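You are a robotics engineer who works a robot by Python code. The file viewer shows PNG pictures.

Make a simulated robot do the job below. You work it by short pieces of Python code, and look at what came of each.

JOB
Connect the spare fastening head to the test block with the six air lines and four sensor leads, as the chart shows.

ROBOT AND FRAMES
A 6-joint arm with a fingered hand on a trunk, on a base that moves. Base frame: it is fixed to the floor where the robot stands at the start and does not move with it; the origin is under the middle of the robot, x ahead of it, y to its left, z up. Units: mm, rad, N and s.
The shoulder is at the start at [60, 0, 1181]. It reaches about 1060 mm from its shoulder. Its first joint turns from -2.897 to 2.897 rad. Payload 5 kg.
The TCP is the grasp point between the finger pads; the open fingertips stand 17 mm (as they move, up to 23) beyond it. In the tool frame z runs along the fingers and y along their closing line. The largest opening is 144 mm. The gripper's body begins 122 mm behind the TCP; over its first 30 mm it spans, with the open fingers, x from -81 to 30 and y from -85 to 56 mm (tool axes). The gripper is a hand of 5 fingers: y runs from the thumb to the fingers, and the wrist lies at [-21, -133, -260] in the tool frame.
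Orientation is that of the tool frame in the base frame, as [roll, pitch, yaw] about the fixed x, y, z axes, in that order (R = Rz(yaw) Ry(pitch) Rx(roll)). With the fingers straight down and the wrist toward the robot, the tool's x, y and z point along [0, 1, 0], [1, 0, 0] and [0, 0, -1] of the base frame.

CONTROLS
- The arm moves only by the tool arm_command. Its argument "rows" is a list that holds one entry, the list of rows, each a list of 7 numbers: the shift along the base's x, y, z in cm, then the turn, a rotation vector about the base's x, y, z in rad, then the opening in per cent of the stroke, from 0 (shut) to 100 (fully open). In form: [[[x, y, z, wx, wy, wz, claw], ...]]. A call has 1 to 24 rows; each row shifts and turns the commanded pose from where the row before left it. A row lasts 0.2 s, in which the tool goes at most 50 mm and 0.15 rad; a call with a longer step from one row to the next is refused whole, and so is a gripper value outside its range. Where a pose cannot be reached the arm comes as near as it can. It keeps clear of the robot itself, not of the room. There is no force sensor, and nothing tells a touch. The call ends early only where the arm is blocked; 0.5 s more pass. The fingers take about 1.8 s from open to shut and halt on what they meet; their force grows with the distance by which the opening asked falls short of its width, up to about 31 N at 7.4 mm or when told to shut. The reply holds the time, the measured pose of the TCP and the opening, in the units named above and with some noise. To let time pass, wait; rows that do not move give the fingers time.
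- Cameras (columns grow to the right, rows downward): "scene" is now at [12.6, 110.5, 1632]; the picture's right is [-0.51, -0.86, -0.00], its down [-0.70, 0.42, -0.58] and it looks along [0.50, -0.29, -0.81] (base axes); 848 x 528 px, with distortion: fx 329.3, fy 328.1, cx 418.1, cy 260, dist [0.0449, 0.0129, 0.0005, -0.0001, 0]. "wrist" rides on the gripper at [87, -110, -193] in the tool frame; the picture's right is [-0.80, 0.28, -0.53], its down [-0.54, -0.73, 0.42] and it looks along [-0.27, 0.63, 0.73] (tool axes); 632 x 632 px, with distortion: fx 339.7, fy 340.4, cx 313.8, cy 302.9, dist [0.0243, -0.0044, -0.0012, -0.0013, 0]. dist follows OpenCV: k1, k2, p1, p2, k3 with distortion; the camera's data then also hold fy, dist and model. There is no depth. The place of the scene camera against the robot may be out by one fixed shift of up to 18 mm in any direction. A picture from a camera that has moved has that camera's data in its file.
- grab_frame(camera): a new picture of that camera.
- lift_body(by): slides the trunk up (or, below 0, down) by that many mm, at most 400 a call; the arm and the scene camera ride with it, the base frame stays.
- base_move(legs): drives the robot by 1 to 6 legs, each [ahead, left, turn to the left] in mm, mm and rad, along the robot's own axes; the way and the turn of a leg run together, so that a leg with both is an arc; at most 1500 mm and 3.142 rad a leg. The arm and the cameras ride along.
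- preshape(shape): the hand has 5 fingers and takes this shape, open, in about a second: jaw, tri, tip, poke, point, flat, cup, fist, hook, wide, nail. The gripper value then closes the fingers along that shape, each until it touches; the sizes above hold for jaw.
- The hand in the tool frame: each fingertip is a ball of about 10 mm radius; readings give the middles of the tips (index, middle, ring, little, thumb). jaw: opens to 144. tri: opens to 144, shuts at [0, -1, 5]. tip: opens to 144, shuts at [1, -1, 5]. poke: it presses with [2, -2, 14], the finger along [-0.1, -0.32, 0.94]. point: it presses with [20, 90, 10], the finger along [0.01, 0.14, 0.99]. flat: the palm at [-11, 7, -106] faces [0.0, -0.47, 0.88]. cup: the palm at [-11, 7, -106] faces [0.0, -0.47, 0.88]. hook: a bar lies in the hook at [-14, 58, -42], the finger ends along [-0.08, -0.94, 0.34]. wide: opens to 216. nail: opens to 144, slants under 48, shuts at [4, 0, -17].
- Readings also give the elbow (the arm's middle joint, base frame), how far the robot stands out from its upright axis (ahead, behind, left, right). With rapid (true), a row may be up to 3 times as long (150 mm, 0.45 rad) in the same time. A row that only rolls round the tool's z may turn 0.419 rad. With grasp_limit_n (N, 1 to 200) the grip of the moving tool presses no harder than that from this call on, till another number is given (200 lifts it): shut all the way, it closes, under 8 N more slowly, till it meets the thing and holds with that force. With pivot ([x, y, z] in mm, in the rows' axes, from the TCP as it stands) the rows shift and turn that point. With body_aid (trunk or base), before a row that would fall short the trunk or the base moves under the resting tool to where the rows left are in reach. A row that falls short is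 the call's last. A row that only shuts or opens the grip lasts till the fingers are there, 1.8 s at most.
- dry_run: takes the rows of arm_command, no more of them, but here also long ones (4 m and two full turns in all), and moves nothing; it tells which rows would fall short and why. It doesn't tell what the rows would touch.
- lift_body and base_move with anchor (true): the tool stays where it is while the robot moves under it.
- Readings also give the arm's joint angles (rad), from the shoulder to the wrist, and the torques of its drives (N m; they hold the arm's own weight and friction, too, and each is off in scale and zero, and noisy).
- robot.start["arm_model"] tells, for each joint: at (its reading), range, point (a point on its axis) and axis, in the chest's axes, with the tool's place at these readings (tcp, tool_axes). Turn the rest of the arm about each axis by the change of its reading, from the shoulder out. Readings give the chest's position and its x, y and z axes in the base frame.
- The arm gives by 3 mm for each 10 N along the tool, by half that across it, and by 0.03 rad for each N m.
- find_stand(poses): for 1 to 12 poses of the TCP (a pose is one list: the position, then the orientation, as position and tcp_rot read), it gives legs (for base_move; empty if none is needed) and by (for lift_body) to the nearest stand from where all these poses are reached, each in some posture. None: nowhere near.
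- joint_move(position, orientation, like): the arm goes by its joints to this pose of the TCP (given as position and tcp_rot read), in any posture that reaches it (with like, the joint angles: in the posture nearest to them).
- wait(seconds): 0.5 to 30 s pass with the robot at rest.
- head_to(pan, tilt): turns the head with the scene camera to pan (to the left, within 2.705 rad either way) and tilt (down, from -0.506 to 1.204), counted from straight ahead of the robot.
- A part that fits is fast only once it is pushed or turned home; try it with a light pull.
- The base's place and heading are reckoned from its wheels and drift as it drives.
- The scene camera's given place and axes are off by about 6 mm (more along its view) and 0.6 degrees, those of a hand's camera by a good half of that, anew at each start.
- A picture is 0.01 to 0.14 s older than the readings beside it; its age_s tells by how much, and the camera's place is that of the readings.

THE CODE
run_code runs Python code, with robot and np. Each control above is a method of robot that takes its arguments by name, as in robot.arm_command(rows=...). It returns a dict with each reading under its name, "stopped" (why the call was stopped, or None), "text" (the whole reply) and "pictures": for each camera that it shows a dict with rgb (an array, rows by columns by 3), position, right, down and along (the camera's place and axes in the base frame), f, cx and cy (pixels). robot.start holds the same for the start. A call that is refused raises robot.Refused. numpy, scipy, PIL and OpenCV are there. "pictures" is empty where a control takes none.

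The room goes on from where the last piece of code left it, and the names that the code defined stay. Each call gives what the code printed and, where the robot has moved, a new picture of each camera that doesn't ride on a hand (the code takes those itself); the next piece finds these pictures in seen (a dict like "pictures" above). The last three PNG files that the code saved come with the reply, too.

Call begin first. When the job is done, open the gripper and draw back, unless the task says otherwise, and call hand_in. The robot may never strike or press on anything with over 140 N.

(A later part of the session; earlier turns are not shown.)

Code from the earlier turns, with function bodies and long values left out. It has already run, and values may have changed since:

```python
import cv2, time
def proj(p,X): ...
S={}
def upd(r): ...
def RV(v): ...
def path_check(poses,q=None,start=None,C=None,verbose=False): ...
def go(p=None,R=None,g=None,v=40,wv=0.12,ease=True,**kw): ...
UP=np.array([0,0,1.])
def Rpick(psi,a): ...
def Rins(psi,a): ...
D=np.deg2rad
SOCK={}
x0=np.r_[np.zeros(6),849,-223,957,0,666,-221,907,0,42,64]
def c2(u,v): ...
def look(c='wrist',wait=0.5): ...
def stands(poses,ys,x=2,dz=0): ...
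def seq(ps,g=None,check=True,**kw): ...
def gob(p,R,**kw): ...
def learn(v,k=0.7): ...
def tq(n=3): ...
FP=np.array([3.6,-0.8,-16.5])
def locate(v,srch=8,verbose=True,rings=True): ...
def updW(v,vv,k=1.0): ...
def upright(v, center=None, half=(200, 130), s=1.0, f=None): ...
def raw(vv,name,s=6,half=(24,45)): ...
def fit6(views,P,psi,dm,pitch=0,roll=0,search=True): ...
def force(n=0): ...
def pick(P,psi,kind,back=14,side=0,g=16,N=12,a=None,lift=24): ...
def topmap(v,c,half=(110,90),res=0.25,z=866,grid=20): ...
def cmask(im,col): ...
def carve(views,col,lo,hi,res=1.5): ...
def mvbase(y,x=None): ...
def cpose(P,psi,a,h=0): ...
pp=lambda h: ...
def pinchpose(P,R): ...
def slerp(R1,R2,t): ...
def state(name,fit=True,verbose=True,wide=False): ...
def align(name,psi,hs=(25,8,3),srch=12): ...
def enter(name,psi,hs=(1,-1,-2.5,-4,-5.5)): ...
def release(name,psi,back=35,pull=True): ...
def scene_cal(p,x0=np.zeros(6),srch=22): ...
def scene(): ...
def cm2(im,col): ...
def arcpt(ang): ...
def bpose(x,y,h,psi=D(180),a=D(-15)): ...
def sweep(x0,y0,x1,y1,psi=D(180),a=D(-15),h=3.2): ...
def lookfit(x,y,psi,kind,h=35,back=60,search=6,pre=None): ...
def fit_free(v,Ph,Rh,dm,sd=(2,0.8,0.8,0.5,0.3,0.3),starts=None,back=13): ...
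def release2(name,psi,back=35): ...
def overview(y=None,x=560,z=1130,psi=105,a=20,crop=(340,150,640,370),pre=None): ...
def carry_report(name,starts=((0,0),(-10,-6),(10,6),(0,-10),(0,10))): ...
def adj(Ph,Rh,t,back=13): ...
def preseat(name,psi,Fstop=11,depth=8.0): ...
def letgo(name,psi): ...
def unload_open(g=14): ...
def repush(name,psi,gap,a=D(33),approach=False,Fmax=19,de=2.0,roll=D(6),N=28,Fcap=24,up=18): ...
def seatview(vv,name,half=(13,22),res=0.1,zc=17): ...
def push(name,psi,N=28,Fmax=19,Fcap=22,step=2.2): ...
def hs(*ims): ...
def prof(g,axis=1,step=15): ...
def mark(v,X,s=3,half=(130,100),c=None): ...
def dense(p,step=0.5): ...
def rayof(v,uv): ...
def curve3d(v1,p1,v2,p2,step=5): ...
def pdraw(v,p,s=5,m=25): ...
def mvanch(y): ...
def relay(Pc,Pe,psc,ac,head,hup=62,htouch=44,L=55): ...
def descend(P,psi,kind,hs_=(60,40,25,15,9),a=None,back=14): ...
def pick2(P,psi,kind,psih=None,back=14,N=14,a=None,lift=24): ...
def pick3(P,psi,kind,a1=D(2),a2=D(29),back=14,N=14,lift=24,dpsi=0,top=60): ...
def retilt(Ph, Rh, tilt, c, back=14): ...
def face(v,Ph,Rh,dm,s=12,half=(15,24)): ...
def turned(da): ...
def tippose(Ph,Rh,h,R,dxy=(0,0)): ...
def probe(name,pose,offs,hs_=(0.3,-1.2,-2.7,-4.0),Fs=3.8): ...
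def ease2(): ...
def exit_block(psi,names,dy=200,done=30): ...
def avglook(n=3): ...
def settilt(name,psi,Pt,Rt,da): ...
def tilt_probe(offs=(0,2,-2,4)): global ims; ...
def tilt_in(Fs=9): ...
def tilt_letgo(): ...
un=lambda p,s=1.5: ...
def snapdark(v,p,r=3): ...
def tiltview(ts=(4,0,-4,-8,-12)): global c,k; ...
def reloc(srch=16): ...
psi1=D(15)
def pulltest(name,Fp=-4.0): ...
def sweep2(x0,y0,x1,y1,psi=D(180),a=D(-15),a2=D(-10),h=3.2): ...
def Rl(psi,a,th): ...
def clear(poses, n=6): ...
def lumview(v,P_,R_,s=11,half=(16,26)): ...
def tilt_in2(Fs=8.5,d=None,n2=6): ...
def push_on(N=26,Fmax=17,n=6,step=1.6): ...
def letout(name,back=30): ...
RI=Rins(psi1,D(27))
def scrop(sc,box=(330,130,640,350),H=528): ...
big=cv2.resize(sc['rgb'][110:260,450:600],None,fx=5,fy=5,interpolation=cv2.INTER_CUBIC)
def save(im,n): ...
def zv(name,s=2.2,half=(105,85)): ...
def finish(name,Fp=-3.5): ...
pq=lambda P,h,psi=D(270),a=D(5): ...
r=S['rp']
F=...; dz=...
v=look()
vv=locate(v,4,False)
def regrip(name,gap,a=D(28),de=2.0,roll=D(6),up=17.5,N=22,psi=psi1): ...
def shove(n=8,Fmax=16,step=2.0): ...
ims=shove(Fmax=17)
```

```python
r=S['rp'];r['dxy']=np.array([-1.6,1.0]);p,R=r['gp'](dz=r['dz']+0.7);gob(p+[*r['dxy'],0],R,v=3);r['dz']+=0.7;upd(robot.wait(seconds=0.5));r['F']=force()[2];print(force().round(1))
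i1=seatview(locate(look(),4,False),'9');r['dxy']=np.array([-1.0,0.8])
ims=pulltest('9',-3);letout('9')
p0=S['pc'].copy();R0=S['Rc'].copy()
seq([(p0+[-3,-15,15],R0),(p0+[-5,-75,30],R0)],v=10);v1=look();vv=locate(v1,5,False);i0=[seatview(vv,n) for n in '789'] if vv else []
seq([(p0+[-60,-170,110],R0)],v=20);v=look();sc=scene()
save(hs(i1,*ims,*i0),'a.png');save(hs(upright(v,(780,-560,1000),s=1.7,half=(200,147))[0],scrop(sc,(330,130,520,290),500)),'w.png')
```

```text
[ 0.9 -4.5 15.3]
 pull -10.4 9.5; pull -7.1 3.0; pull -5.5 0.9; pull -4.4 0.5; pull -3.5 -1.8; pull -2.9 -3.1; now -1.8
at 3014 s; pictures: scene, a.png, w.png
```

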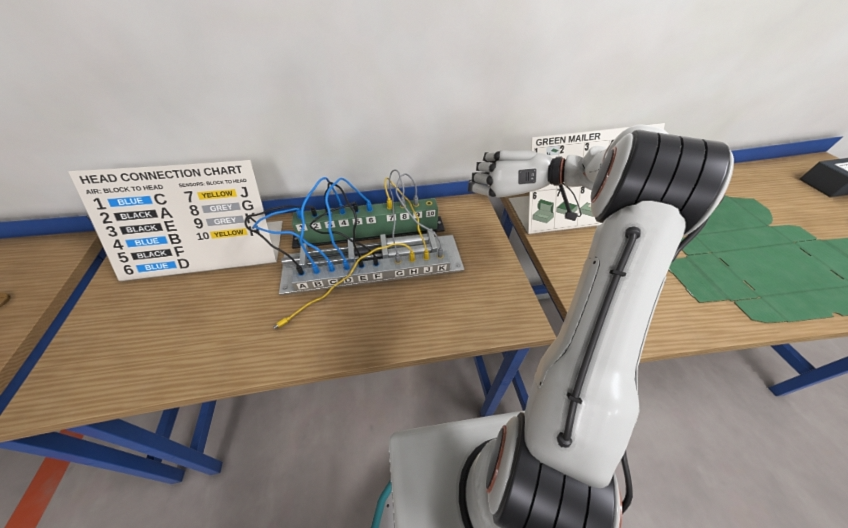

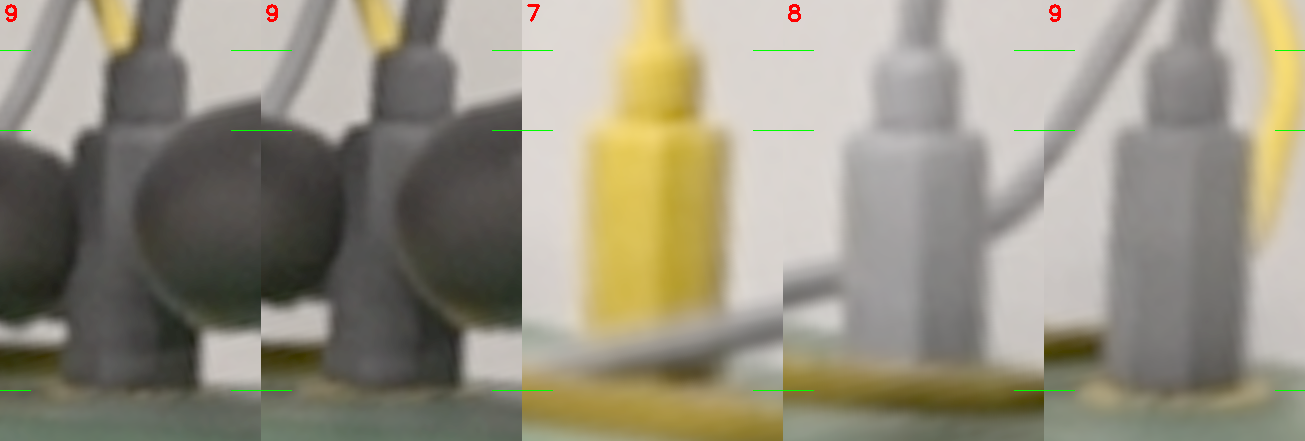

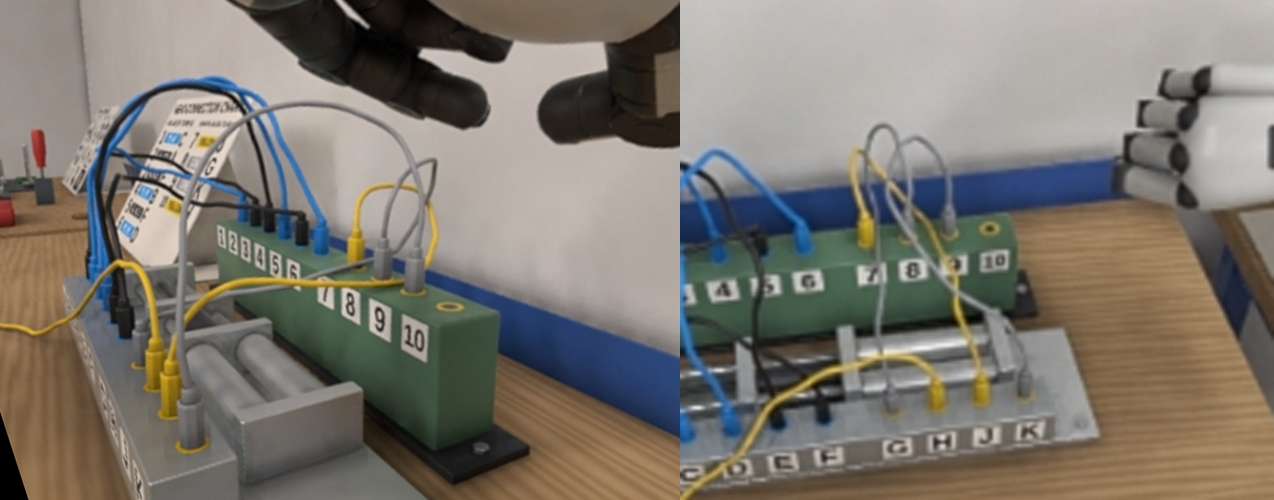

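```python
def campose(cam,psi,a):
    R=Rins(D(psi),D(a));return np.array(cam,float)-R@np.array([87,-110,-193.]),R
p_,R_=campose([672,-800,962.3],15,18);print(p_+R_@FP,path_check([(p_+[0,-20,50],R_),(p_,R_)]))
seq([(p_+[0,-30,50],R_),(p_,R_)],v=15);v=avglook();vv=locate(v,5,False) or v;print(vv['position'])
ims=[]
for n in ('5','6','7','8','9'):
    im,pr=upright(vv,SOCK[n]+[0,0,16],half=(13,26),s=12);im=(255*(im/255.)**0.8).astype(np.uint8).copy()
    for hh in (0,26,34):
        u=int(round(pr([SOCK[n]+[0,0,hh]])[0][1]));cv2.line(im,(0,u),(30,u),(0,255,0),1);cv2.line(im,(im.shape[1]-30,u),(im.shape[1],u),(0,255,0),1)
    ims.append(im)
save(hs(*ims),'a.png')
```

```text
[ 830.773 -644.405  987.077] {'q': array([ 0.38 ,  0.955,  0.   ,  1.411, -1.152, -1.44 , -0.16 ]), 'margin': np.float64(1.1), 'smin': np.float64(102.5), 'err': np.float64(0.0), 'jump': np.float64(0.08)}
[ 669.743 -806.621  958.163]
at 3019 s; pictures: scene, a.png
```

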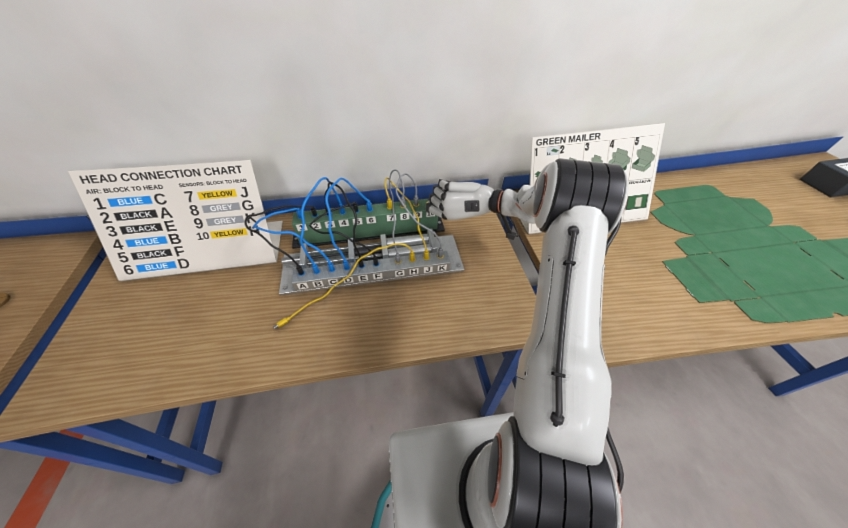

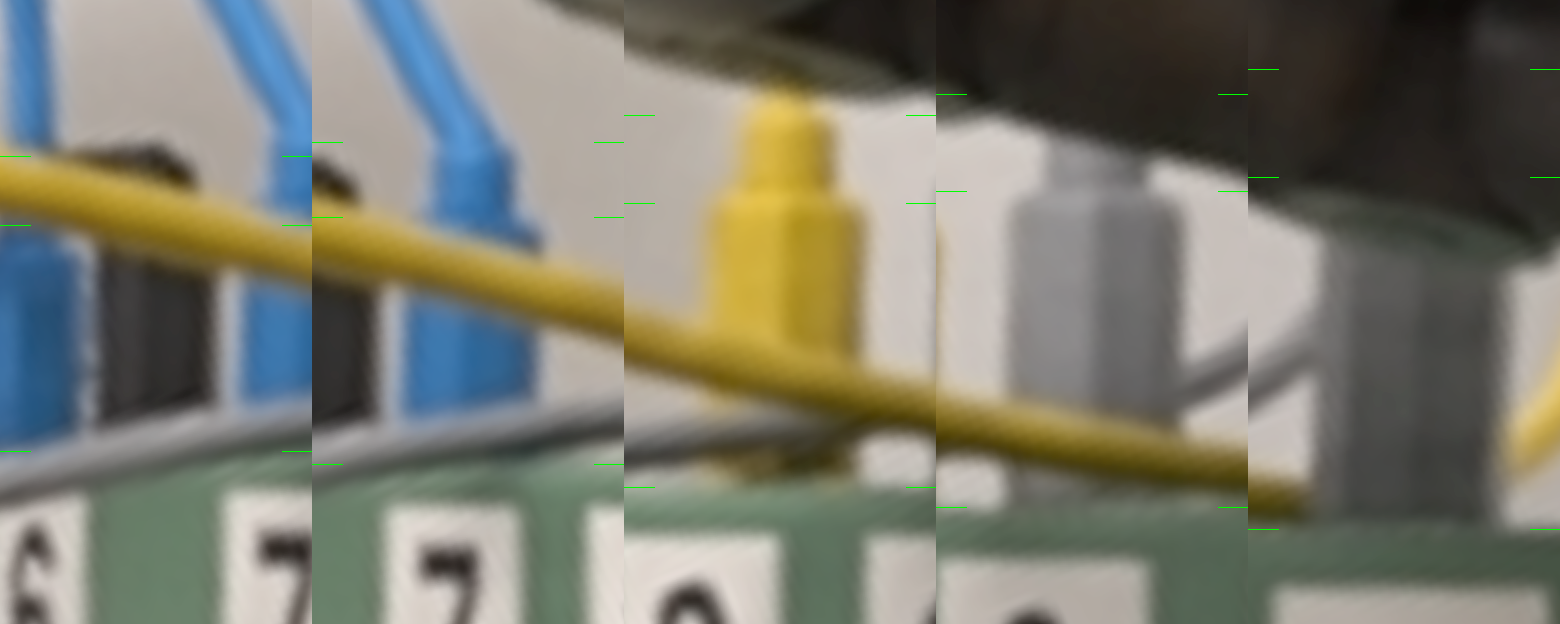

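```python
seq([(S['pc']+[-40,-40,70],S['Rc']),pinchpose([560,-760,1120],RI),pinchpose([470,-640,1130],Rpick(D(125),D(0)))],v=25)
go(g=5,grasp_limit_n=3);v=look();sc=scene();u=proj(sc,(v['tp']+v['tR']@FP)[None])[0];print(u,v['tips'])
x0,y0=int(u[0])-70,int(u[1])-90;big=cv2.resize(sc['rgb'][y0:y0+126,x0:x0+150],None,fx=6,fy=6,interpolation=cv2.INTER_CUBIC);big=(255*(big/255.)**0.7).astype(np.uint8)
wz=cv2.resize(v['rgb'][200:515,260:560],None,fx=2.4,fy=2.4,interpolation=cv2.INTER_CUBIC);wz=(255*(wz/255.)**0.7).astype(np.uint8)
save(hs(big,wz),'a.png');print(x0,y0)
```

```text
479.11404636279815 [[  4.9  13.3 -15. ]
 [-13.   -5.  -67.1]
 [-35.9 -10.1 -78.5]
 [-52.2 -11.9 -88.4]
 [  2.8 -15.1 -17.7]]
Traceback (most recent call last):
  File "code318", line 3, in <module>
    x0,y0=int(u[0])-70,int(u[1])-90;big=cv2.resize(sc['rgb'][y0:y0+126,x0:x0+150],None,fx=6,fy=6,interpolation=cv2.INTER_CUBIC);big=(255*(big/255.)**0.7).astype(np.uint8)
              ~^^^
IndexError: invalid index to scalar variable.
at 3030 s; pictures: scene
```

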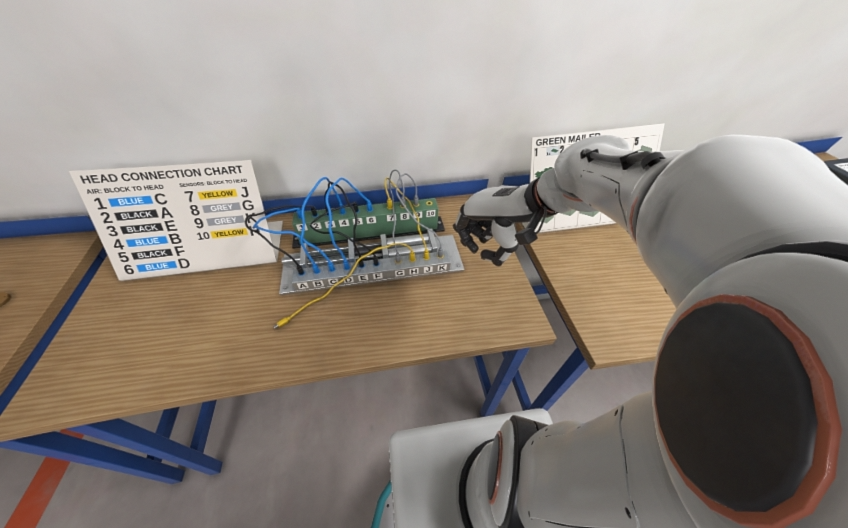

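```python
x0,y0=440,175;big=cv2.resize(sc['rgb'][y0:y0+100,x0:x0+120],None,fx=7.5,fy=7.5,interpolation=cv2.INTER_CUBIC);big=(255*(big/255.)**0.6).astype(np.uint8).copy()
for t in v['tips']:
    u=(np.ravel(proj(sc,v['tp']+v['tR']@t))-[x0,y0]+0.5)*7.5;cv2.circle(big,(int(u[0]),int(u[1])),4,(255,0,0),-1)
wz=cv2.resize(v['rgb'][200:512,260:560],None,fx=2.4,fy=2.4,interpolation=cv2.INTER_CUBIC);wz=(255*(wz/255.)**0.6).astype(np.uint8).copy()
for t in v['tips']:
    u=(np.ravel(proj(v,v['tp']+v['tR']@t))-[260,200]+0.5)*2.4;cv2.circle(wz,(int(u[0]),int(u[1])),4,(255,0,0),-1)
save(hs(big,wz),'a.png')
```

```text
at 3030 s; pictures: a.png
```

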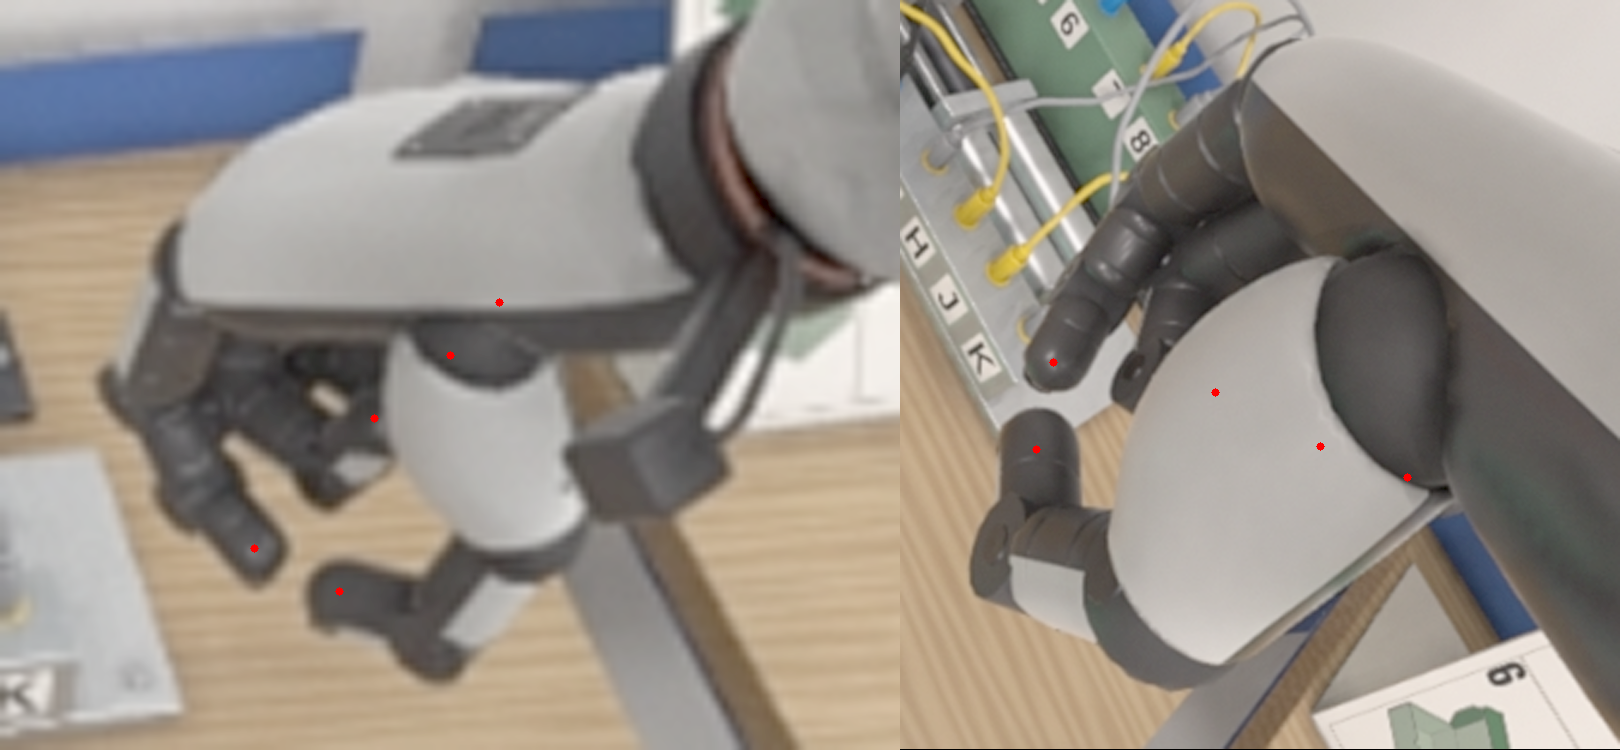

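```python
def tri2(us,uw):
    a=rayof(sc,np.array(us)/7.5-0.5+[x0,y0]);b=rayof(v,(np.array(uw)-[900,0])/2.4-0.5+[260,200]);t=np.linalg.lstsq(np.c_[a,-b],v['position']-sc['position'],rcond=None)[0]
    X=v['position']+b*t[1];return (X-v['tp'])@v['tR'],np.linalg.norm(X-sc['position']-a*t[0])
J_={}
for n,us,uw in (('ttip',(340,592),(1038,448)),('tIP',(430,635),(1030,555)),('tMCP',(520,530),(1170,610)),('itip',(254,550),(1053,362)),('iDIP',(195,480),(1115,275)),('iPIP',(150,380),(1190,185)),('iMCP',(210,260),(1290,110)),('mDIP',(330,470),(1145,370))):
    J_[n],e_=tri2(us,uw);print(n,J_[n].round(1),round(e_,1))
```

```text
ttip [  2.9 -14.8 -18.3] 0.8
tIP [ -7.1 -38.7 -12.1] 1.4
tMCP [-31.8 -45.  -40.1] 0.3
itip [  4.9  13.6 -14.7] 0.4
iDIP [  3.3  38.8 -33.3] 7.1
iPIP [  4.4  55.6 -63.1] 8.5
iMCP [  14.9   36.5 -111.4] 2.0
mDIP [  0.4  -2.7 -56.4] 0.9
at 3030 s; pictures: none, as the robot has not moved
```

```python
seq([pinchpose([560,-760,1130],RI),pinchpose([720,-760,1190],Rins(D(35),D(35)))],v=25);v=avglook();sc=scene();vv=locate(v,6,False) or v
x0,y0=285,155;big=cv2.resize(sc['rgb'][y0:y0+120,x0:x0+170],None,fx=6,fy=6,interpolation=cv2.INTER_CUBIC)
im,pr=upright(vv,(750,-470,1020),s=2.0,half=(215,180));save(hs(big,im),'a.png');print(vv['position'])
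```

```text
locate: too few ['r10']
[ 623.706 -967.887 1220.957]
at 3038 s; pictures: scene, a.png
```

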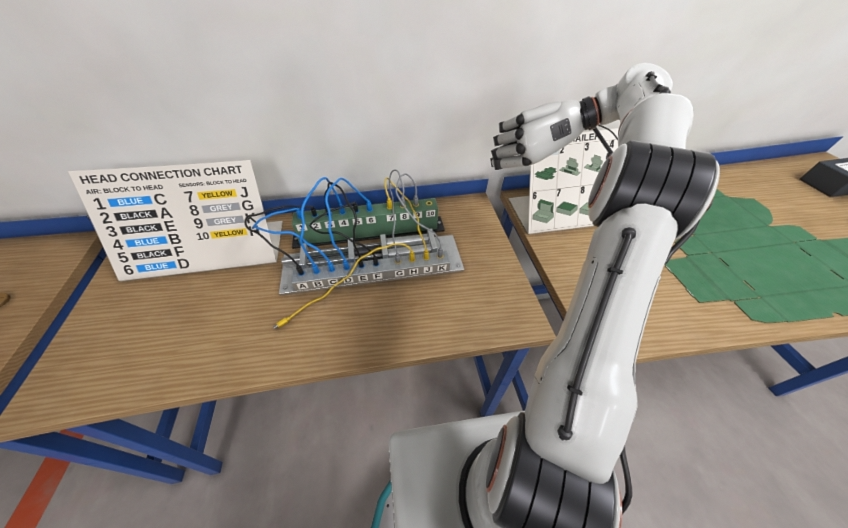

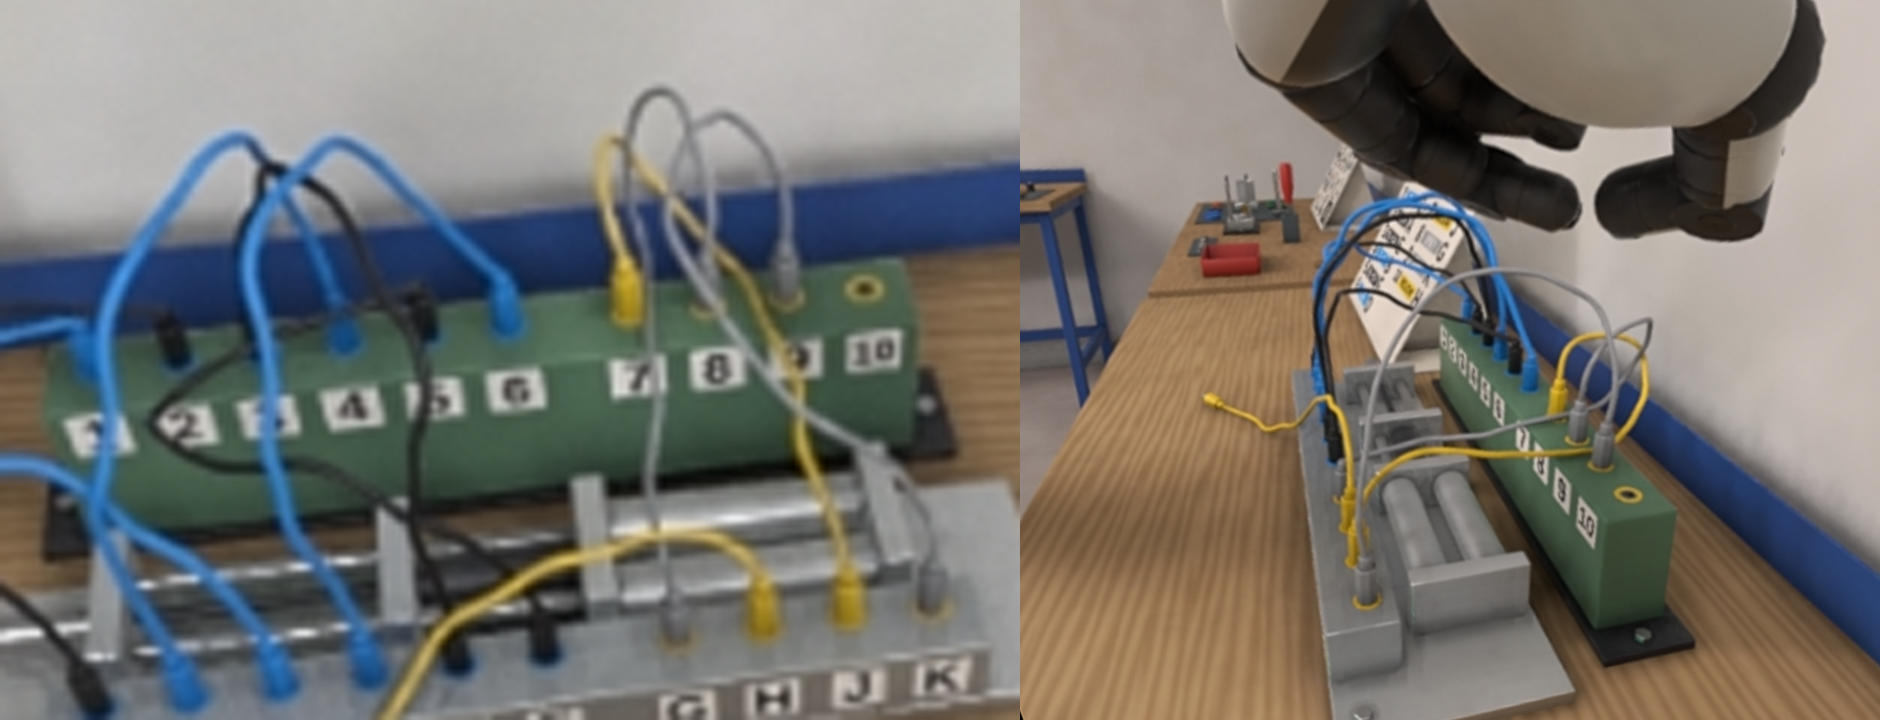

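```python
cz=np.array([750,-470,1020.])-vv['position'];cz/=np.linalg.norm(cz);cx_=np.cross(cz,UP);cx_/=np.linalg.norm(cx_);cy_=np.cross(cz,cx_)
def rw(u): d=cz+(u[0]-1020-430)/680*cx_+(u[1]-360)/680*cy_;return d/np.linalg.norm(d)
def rs(u): return rayof(sc,np.array(u)/6-0.5+[x0,y0])
def dn(p,n=200):
    p=np.array(p,float);s=np.r_[0,np.cumsum(np.linalg.norm(np.diff(p,axis=0),axis=1))];t=np.linspace(0,s[-1],n);return np.c_[np.interp(t,s,p[:,0]),np.interp(t,s,p[:,1])]
def match(ps,pw,n=60):
    A=np.array([rs(u) for u in dn(ps,n)]);B=np.array([rw(u) for u in dn(pw,n)]);b=vv['position']-sc['position']
    N=np.cross(A[:,None],B[None]);E=np.abs(N@b)/np.linalg.norm(N,axis=2);C=E.copy()
    for i in range(n):
        for j in range(n):
            if i or j: C[i,j]+=min(C[i-1,j-1] if i and j else 1e9,C[i-1,j]+2 if i else 1e9,C[i,j-1]+2 if j else 1e9)
    i=j=n-1;out=[]
    while True:
        t=np.linalg.lstsq(np.c_[A[i],-B[j]],b,rcond=None)[0];out.append(sc['position']+A[i]*t[0])
        if i==0 and j==0: break
        o=[(C[i-1,j-1] if i and j else 1e9,i-1,j-1),(C[i-1,j]+2 if i else 1e9,i-1,j),(C[i,j-1]+2 if j else 1e9,i,j-1)];_,i,j=min(o)
    return np.array(out[::-1])
CB={}
CB['K']=match([(930,560),(915,485),(870,450),(800,410),(740,345),(690,275),(668,210),(685,140),(722,113),(770,160),(787,235)],[(1366,555),(1365,460),(1378,380),(1410,310),(1460,276),(1500,269),(1560,280),(1597,310),(1611,350),(1607,420)])
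CB['D']=match([(358,630),(335,590),(290,530),(272,430),(262,320),(250,270),(275,200),(335,138),(400,185),(450,235),(500,280)],[(1322,385),(1318,330),(1320,275),(1345,230),(1385,208),(1440,203),(1480,230),(1505,280),(1528,350)])
CB['E']=match([(450,620),(420,550),(413,480),(425,390),(400,320),(350,230),(310,180),(265,165),(240,240),(246,320)],[(1328,410),(1322,340),(1328,275),(1360,232),(1400,214),(1445,217),(1475,250),(1488,315)])
CB['H']=match([(762,575),(740,545),(680,535),(560,560),(480,595),(430,645),(385,715)],[(1350,490),(1350,450),(1343,420),(1325,398),(1305,408),(1290,422)])
for n,c_ in CB.items(): print(n,c_[::7].round(0).tolist())
```

```text
K [[659.0, -604.0, 944.0], [663.0, -596.0, 990.0], [671.0, -565.0, 1020.0], [684.0, -536.0, 1042.0], [704.0, -514.0, 1066.0], [732.0, -499.0, 1087.0], [776.0, -503.0, 1099.0], [819.0, -528.0, 1095.0], [849.0, -543.0, 1061.0], [847.0, -560.0, 1015.0]]
D [[652.0, -333.0, 949.0], [653.0, -320.0, 1000.0], [659.0, -316.0, 1047.0], [675.0, -318.0, 1084.0], [702.0, -318.0, 1110.0], [740.0, -328.0, 1124.0], [783.0, -349.0, 1121.0], [812.0, -366.0, 1088.0], [831.0, -383.0, 1048.0], [836.0, -410.0, 1003.0]]
E [[656.0, -374.0, 943.0], [656.0, -368.0, 988.0], [657.0, -370.0, 1031.0], [663.0, -380.0, 1072.0], [683.0, -377.0, 1098.0], [712.0, -364.0, 1114.0], [758.0, -345.0, 1117.0], [803.0, -314.0, 1091.0], [828.0, -294.0, 1042.0], [835.0, -285.0, 988.0]]
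H [[660.0, -523.0, 945.0], [660.0, -518.0, 955.0], [662.0, -512.0, 967.0], [662.0, -497.0, 973.0], [661.0, -476.0, 977.0], [657.0, -451.0, 978.0], [652.0, -426.0, 979.0], [652.0, -402.0, 967.0], [647.0, -380.0, 955.0], [637.0, -361.0, 942.0], [625.0, -345.0, 925.0]]
at 3038 s; pictures: none, as the robot has not moved
```

```python
def d3(p,n=25):
    p=np.array(p,float);s=np.r_[0,np.cumsum(np.linalg.norm(np.diff(p,axis=0),axis=1))];t=np.linspace(0,s[-1],n);return np.array([np.interp(t,s,p[:,i]) for i in range(3)]).T
CB['G']=d3([(843,-519,995),(848,-518,1030),(870,-510,1060),(900,-500,1065),(895,-492,1030),(870,-495,990),(845,-497,970),(810,-492,960),(660,-480,945)],60)
CB['J']=d3([(843,-475,1012),(855,-480,1040),(875,-500,1040),(890,-525,1010),(880,-540,975),(845,-545,966),(720,-560,995),(660,-563,950)],60)
caps=[((3,-13,-18),(-7,-38,-12),11),((-7,-38,-12),(-32,-45,-40),12.5),((-32,-45,-40),(-5,-45,-105),22),((5,12,-15),(5,35,-30),10),((5,35,-30),(8,50,-55),11),((8,50,-55),(15,37,-110),12),
 ((-12,40,-100),(-12,35,-50),11),((-12,35,-50),(-5,0,-55),10),((-38,40,-100),(-38,30,-55),11),((-38,30,-55),(-33,-5,-65),10),((-65,35,-105),(-62,20,-65),11),((-62,20,-65),(-52,-10,-80),10),
 ((10,25,-115),(0,-75,-195),22),((-25,25,-115),(-21,-75,-195),24),((-60,22,-115),(-45,-75,-195),22),((-21,-85,-205),(-21,-133,-260),42),((-21,-133,-260),(-21,-190,-330),50),((87,-110,-193),(90,-122,-208),20),((87,-120,-205),(10,-125,-250),8)]
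HP=np.vstack([np.c_[np.linspace(a_,b_,8),np.full(8,r_)] for a_,b_,r_ in caps])
def hclear(p,R,skip=('7',)):
    X=p+HP[:,:3]@R.T;o={}
    for n,c_ in CB.items(): o[n]=(np.linalg.norm(X[:,None]-c_[None],axis=2).min(1)-HP[:,3]-2.5).min()
    for n in ('5','6','8','9','F','G','H','J','K'):
        d=X-SOCK[n];r_=np.linalg.norm(d[:,:2],axis=1);o['p'+n]=(np.minimum(np.hypot(np.maximum(r_-6.9,0),np.maximum(d[:,2]-26,0)),np.hypot(np.maximum(r_-4.5,0),np.maximum(d[:,2]-34,0)))-HP[:,3]).min()
    return o
def vpose(psi,a,roll,back=7.5,h=32.5):
    e=np.array([np.cos(D(psi)),np.sin(D(psi)),0]);R=RV(e*D(roll))@Rins(D(psi),D(a));return SOCK['7']+[0,0,h]-back*e-R@np.array([3.9,-0.6,-16.5]),R
for psi_ in (-15,-22,-30,-38):
    for a_ in (15,25,35,48):
        o=hclear(*vpose(psi_,a_,3));print(psi_,a_,{k_:round(x) for k_,x in o.items() if x<12})
```

```text
-15 15 {'K': 3, 'D': 7, 'G': -2, 'J': 10, 'p6': 9, 'p8': -3}
-15 25 {'K': -4, 'D': 8, 'G': -4, 'J': 11, 'p6': 10, 'p8': -5}
-15 35 {'K': -8, 'D': 9, 'G': -5, 'J': 11, 'p6': 11, 'p8': -7}
-15 48 {'K': -8, 'D': 10, 'G': -9, 'J': 11, 'p8': -9}
-22 15 {'D': 1, 'G': 3, 'J': 10, 'p6': 4, 'p8': 1}
-22 25 {'K': 10, 'D': 3, 'G': 1, 'J': 10, 'p6': 6, 'p8': -1}
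-22 35 {'K': 4, 'D': 3, 'G': -1, 'J': 11, 'p6': 8, 'p8': -3}
-22 48 {'K': 1, 'D': 5, 'G': -4, 'J': 11, 'p6': 10, 'p8': -4}
-30 15 {'D': -6, 'G': 8, 'J': 10, 'p6': -2, 'p8': 6}
-30 25 {'D': -5, 'G': 6, 'J': 10, 'p6': 1, 'p8': 4}
-30 35 {'D': -4, 'G': 4, 'J': 11, 'p6': 5, 'p8': 2}
-30 48 {'K': 10, 'D': 2, 'G': 2, 'J': 11, 'p6': 9, 'p8': 1}
-38 15 {'D': -13, 'J': 10, 'p6': -5, 'p8': 11}
-38 25 {'D': -9, 'G': 11, 'J': 10, 'p6': 0, 'p8': 9}
-38 35 {'D': -5, 'G': 10, 'J': 11, 'p6': 5, 'p8': 7}
-38 48 {'D': 3, 'G': 7, 'J': 10, 'p6': 10, 'p8': 6}
at 3038 s; pictures: none, as the robot has not moved
```

```python
best=[]
for psi_ in (-34,-40,-46):
    for a_ in (45,52,60):
        p,R=vpose(psi_,a_,3);m0=min(hclear(p,R).values())
        for az in (150,165,180,195):
            for el in (35,50,65,80):
                d=np.array([np.cos(D(az))*np.cos(D(el)),np.sin(D(az))*np.cos(D(el)),np.sin(D(el))])
                m=min(min(hclear(p+d*t,R).values()) for t in (10,20,35,50,70,90,120,150,190,240));best.append((round(min(m,m0),1),round(m0,1),psi_,a_,az,el))
best.sort(reverse=True);print(best[:12])
_,_,psi_,a_,az,el=best[0];p,R=vpose(psi_,a_,3);d=np.array([np.cos(D(az))*np.cos(D(el)),np.sin(D(az))*np.cos(D(el)),np.sin(D(el))])
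stands([(p+d*260,R),(p+d*100,R),(p,R)],[-600,-500])
```

```text
[(np.float64(-8.0), np.float64(0.1), -46, 45, 150, 50), (np.float64(-9.4), np.float64(0.7), -40, 45, 150, 50), (np.float64(-9.8), np.float64(0.7), -34, 45, 150, 35), (np.float64(-10.3), np.float64(6.4), -46, 52, 150, 50), (np.float64(-10.6), np.float64(0.7), -40, 45, 150, 35), (np.float64(-10.8), np.float64(6.4), -46, 52, 150, 35), (np.float64(-10.9), np.float64(2.0), -34, 52, 150, 35), (np.float64(-10.9), np.float64(-2.4), -34, 60, 150, 35), (np.float64(-11.0), np.float64(1.5), -46, 60, 150, 35), (np.float64(-11.0), np.float64(0.7), -34, 45, 150, 50), (np.float64(-11.9), np.float64(6.1), -40, 52, 150, 50), (np.float64(-12.2), np.float64(6.1), -40, 52, 150, 35)]
-600 [(-1.39, 48), (0.78, 31), (0.93, 32)] [-0.242  0.69   0.     1.636  0.83  -0.292 -1.543]
-500 [(-1.39, 27), (0.69, 22), (0.87, 32)] [-0.069  0.655  0.     1.698  0.185 -0.258 -1.021]
at 3038 s; pictures: none, as the robot has not moved
```

```python
def bent(p,R):
    pts=[p.copy()];ms=[min(hclear(p,R).values())]
    for dzz in (10,10,15,15,20,20,20,25,25,30):
        c_=[(min(min(hclear(pts[-1]+np.array([dx,dy,dzz])*t,R).values()) for t in (0.5,1)),dx,dy) for dx in np.array([-1.6,-0.8,0])*dzz for dy in np.array([-1,-0.5,0,0.5,1])*dzz]
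        m,dx,dy=max(c_,key=lambda q:min(q[0],15)-0.03*np.hypot(q[1],q[2]));pts.append(pts[-1]+[dx,dy,dzz]);ms.append(m)
    return np.array(pts),np.array(ms)
for psi_,a_ in ((-27,27),(-30,35),(-34,45),(-38,50),(-44,52)):
    p,R=vpose(psi_,a_,3);pts,ms=bent(p,R);print(psi_,a_,ms.round(0),(pts[[2,4,6,8,10]]-p).round(0).tolist())
    stands([(pts[-1],R),(pts[5],R),(p,R)],[-600,-430,-280,-180])
```

```text
-27 27 [-2.  6.  9.  5.  3. -1.  1.  6. 16. 36. 59.] [[-16.0, 5.0, 20.0], [-28.0, 35.0, 50.0], [-28.0, 25.0, 90.0], [-28.0, 25.0, 135.0], [-28.0, 25.0, 190.0]]
-600 [(0.73, 33), (0.68, 67), (0.76, 81)] [-0.177  0.703  0.     1.801  0.065 -0.697 -0.978]
-430 [(0.69, 47), (0.63, 71), (0.75, 82)] [ 0.143  0.698  0.     1.812 -0.408 -0.783 -0.659]
-280 [(0.82, 68), (0.75, 78), (0.91, 84)] [ 0.406  0.778  0.     1.657 -0.786 -0.863 -0.382]
-180 [(0.99, 79), (0.91, 84), (1.1, 85)] [ 0.555  0.878  0.     1.465 -1.009 -0.926 -0.18 ]
-30 35 [-4.  5.  5.  1.  2. -0.  1. 10. 17. 34. 57.] [[-16.0, 5.0, 20.0], [-28.0, 35.0, 50.0], [-28.0, 35.0, 90.0], [-44.0, 35.0, 135.0], [-44.0, 35.0, 190.0]]
-600 [(0.76, 12), (0.74, 44), (0.81, 59)] [-0.175  0.679  0.     1.751 -0.016 -0.491 -0.903]
-430 [(0.71, 34), (0.69, 52), (0.8, 63)] [ 0.136  0.672  0.     1.764 -0.583 -0.599 -0.474]
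-280 [(0.83, 61), (0.8, 64), (0.95, 69)] [ 0.392  0.755  0.     1.611 -0.988 -0.718 -0.149]
-180 [(0.99, 75), (0.97, 73), (1.15, 74)] [ 0.539  0.859  0.     1.417 -1.211 -0.812  0.065]
-34 45 [ 1.  3.  2.  2.  0. -2.  4. 11. 17. 36. 62.] [[-16.0, 10.0, 20.0], [-28.0, 32.0, 50.0], [-44.0, 42.0, 90.0], [-44.0, 32.0, 135.0], [-44.0, 32.0, 190.0]]
-600 [(-0.18, 17), (0.83, 16), (0.9, 31)] [-0.165  0.672  0.     1.668 -0.263 -0.253 -0.647]
-430 [(0.83, 37), (0.78, 34), (0.89, 43)] [ 0.134  0.666  0.     1.679 -0.968 -0.424 -0.042]
-280 [(0.95, 63), (0.9, 55), (1.04, 57)] [ 0.38   0.754  0.     1.522 -1.335 -0.606  0.279]
-180 [(1.06, 76), (1.07, 68), (1.19, 66)] [ 0.523  0.865  0.     1.321 -1.518 -0.742  0.474]
-38 50 [ 4.  4.  4.  4.  1.  1. 10. 21. 37. 50. 70.] [[-8.0, 10.0, 20.0], [-8.0, 25.0, 50.0], [-8.0, 45.0, 90.0], [-8.0, 45.0, 135.0], [-8.0, 45.0, 190.0]]
-600 [(-0.26, 37), (-0.41, 2), (0.95, 16)] [-0.168  0.677  0.     1.62  -0.379 -0.137 -0.495]
-430 [(0.54, 43), (0.91, 27), (0.93, 34)] [ 0.124  0.669  0.     1.635 -1.197 -0.343  0.243]
-280 [(0.81, 63), (1.02, 51), (1.08, 52)] [ 0.368  0.756  0.     1.481 -1.511 -0.551  0.523]
-180 [(0.86, 72), (1.1, 64), (1.19, 63)] [ 0.509  0.868  0.     1.28  -1.665 -0.703  0.694]
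-44 52 [ 7.  6.  5.  4.  2.  0. 10. 22. 35. 48. 69.] [[-16.0, 10.0, 20.0], [-16.0, 25.0, 50.0], [-16.0, 45.0, 90.0], [-16.0, 45.0, 135.0], [-16.0, 45.0, 190.0]]
-600 [(-0.53, 44), None, (0.97, 11)] [-0.194  0.684  0.     1.593  0.564 -0.091 -1.359]
-430 [(0.26, 40), (0.89, 17), (0.94, 23)] [ 0.096  0.665  0.     1.627 -1.169 -0.236  0.263]
-280 [(0.67, 57), (0.99, 41), (1.08, 43)] [ 0.341  0.743  0.     1.49  -1.545 -0.446  0.601]
-180 [(0.76, 69), (1.05, 56), (1.15, 55)] [ 0.485  0.849  0.     1.302 -1.71  -0.598  0.776]
at 3038 s; pictures: none, as the robot has not moved
```

```python
seq([pinchpose([560,-720,1220],Rins(D(10),D(40)))],v=30)
r=mvbase(-280);print(r['stopped'],S['r']['robot x, y, heading'],S['p'])
p7,R7=vpose(-38,50,3)
ps=[(p7+[-150,45,230],R7),(p7+[-8,45,190],R7)];print(path_check(ps+[(p7,R7)],verbose=True))
seq(ps,g=2,v=20,wv=0.08,grasp_limit_n=6);v=look();vv=locate(v,16);save(v['rgb'],'w.png')
if vv: updW(v,vv);print(SOCK['7'])
```

```text
[3.5, -278.5, -0.002]
None [3.5, -278.5, -0.002] [ 574.8 -401.2 1209.3]
[ 0.391  0.074  0.     1.867 -1.956 -0.689  1.102] 0.7 71.0 0.0
[ 0.3    0.471  0.     1.438 -2.059 -0.627  1.225] 0.8 62.6 0.0
[ 0.365  0.756  0.     1.48  -1.512 -0.55   0.524] 1.09 51.9 0.0
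{'q': array([ 0.365,  0.756,  0.   ,  1.48 , -1.512, -0.55 ,  0.524]), 'margin': np.float64(0.61), 'smin': np.float64(51.9), 'err': np.float64(0.0), 'jump': np.float64(0.12)}
 loc 3 5 6 7 8 10 r10 [ 0.96  -5.104  0.025  1.347 -0.151 -3.862] res 0.15
[ 841.468 -472.139  960.959]
at 3049 s; pictures: scene, w.png
```

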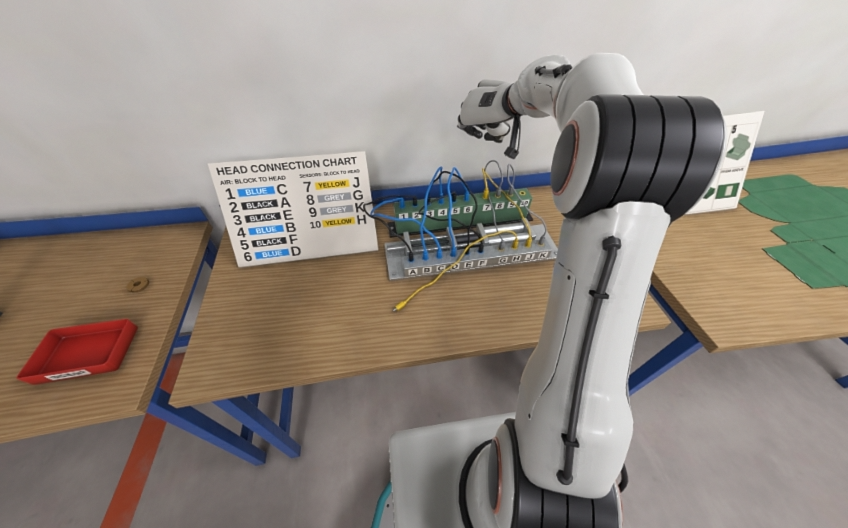

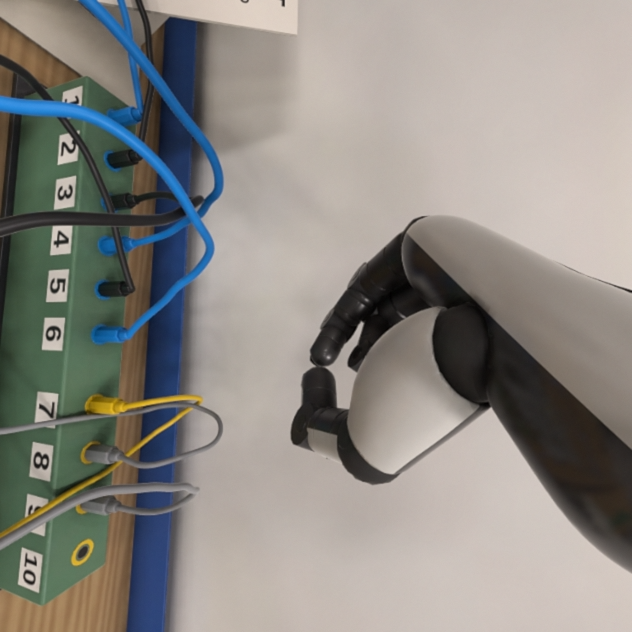

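```python
p7,R7=vpose(-38,50,3);ims=[]
for off in ((-8,45,90),(-8,25,50),(-8,10,20)):
    gob(p7+off,R7,v=8);v=look();vv=locate(v,5,False)
    if vv: learn(vv,0.9)
    print(off,vv is not None and (vv['tp']-p7).round(1));ims.append(upright(v,SOCK['7']+[0,0,60],s=1.3,half=(230,200))[0])
sc=scene();save(hs(*ims),'a.png');save(scrop(sc,(400,100,600,270),560),'w.png')
```

```text
(-8, 45, 90) [-8.8 45.1 90.9]
(-8, 25, 50) [-7.8 23.9 50.9]
(-8, 10, 20) [-8.3 11.5 19.7]
at 3058 s; pictures: scene, a.png, w.png
```

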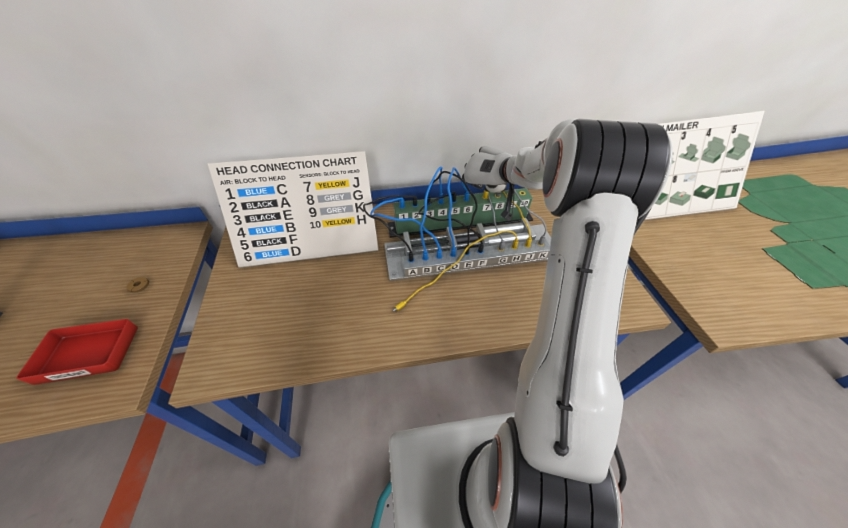

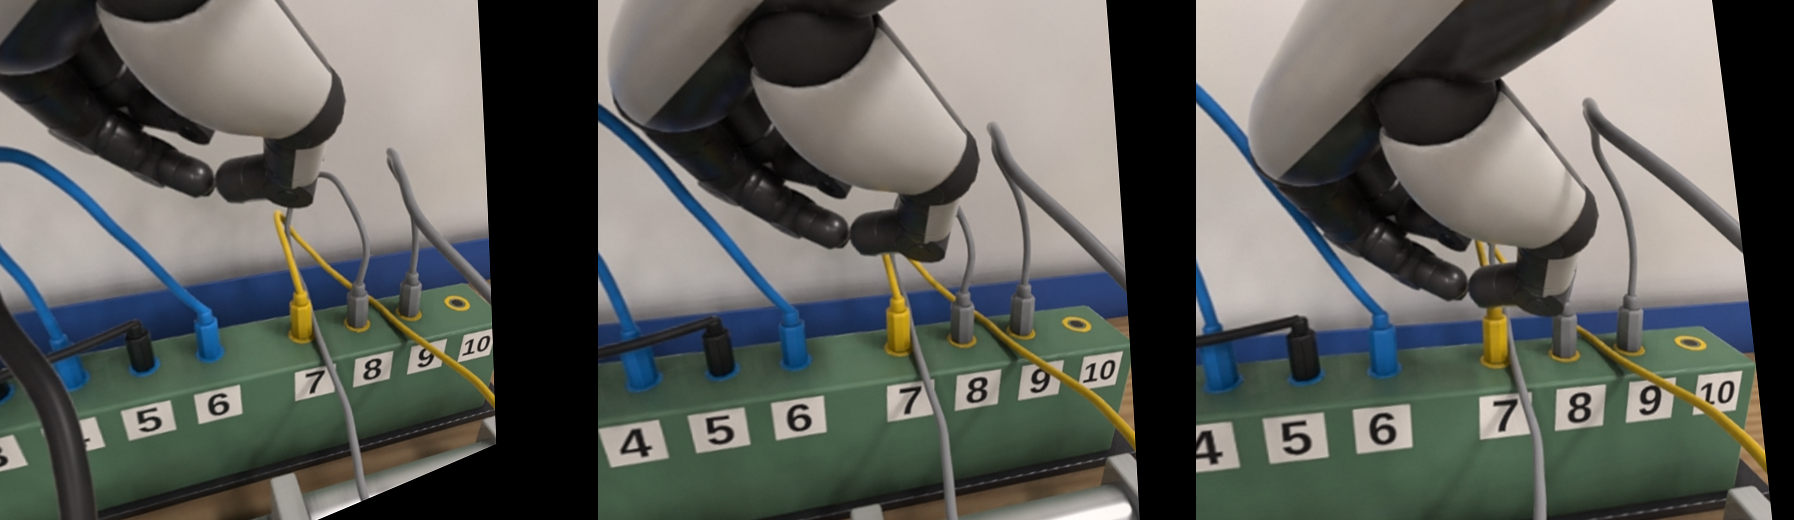

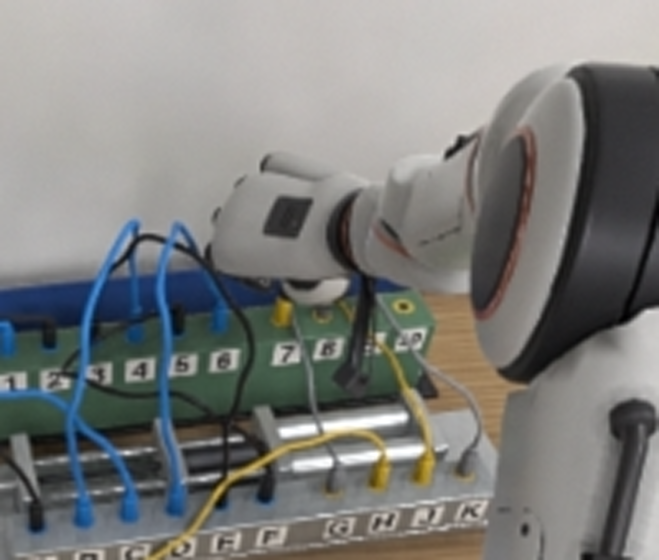

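```python
go(g=9);pp7=lambda back,h:vpose(-38,50,3,back=back,h=h)
print({k_:round(x) for k_,x in hclear(*pp7(3.5,33.5)).items() if x<8})
ims=[]
for back,h in ((16,42),(10,35),(4,34)):
    gob(*pp7(back,h),v=4);v=look();vv=locate(v,4,False) or v;learn(vv,0.8);tw=vv['tp']+v['tips'][[0,4]]@vv['tR'].T-SOCK['7'];print(back,h,tw.round(1).ravel())
    if back==16: S['t0']=tq(2)
    else: print(force().round(1))
    ims.append(raw(vv,'7',s=5,half=(36,50)))
gob(*pp7(3.5,34),v=4);S['t0']=tq(2)
for n_ in (5,14):
    go(g=0,grasp_limit_n=n_);v=look();vv=locate(v,4,False) or v;tw=vv['tp']+v['tips'][[0,4]]@vv['tR'].T-SOCK['7'];print(n_,v['width'],tw.round(1).ravel(),force().round(1));ims.append(raw(vv,'7',s=5,half=(36,50)))
save(hs(*ims),'a.png')
```

```text
{'D': 3, 'G': 4, 'J': 8, 'p8': 2}
16 42 [ -1.9  24.1  42.1 -24.1  -3.3  43.2]
10 35 [  2.2  19.3  35.3 -20.   -8.1  36.3]
[ 0.6 -0.2 -0.3]
4 34 [  6.9  16.8  33.7 -15.  -10.7  35. ]
[ 0.4 -0.2 -0.3]
5 5.9 [  6.1  13.5  33.6 -10.9  -7.8  35.6] [ 2.3 -0.6  0.9]
14 5.5 [  6.   12.3  33.9 -11.8  -7.4  37. ] [ 0.9 -0.3  0.5]
at 3069 s; pictures: scene, a.png
```

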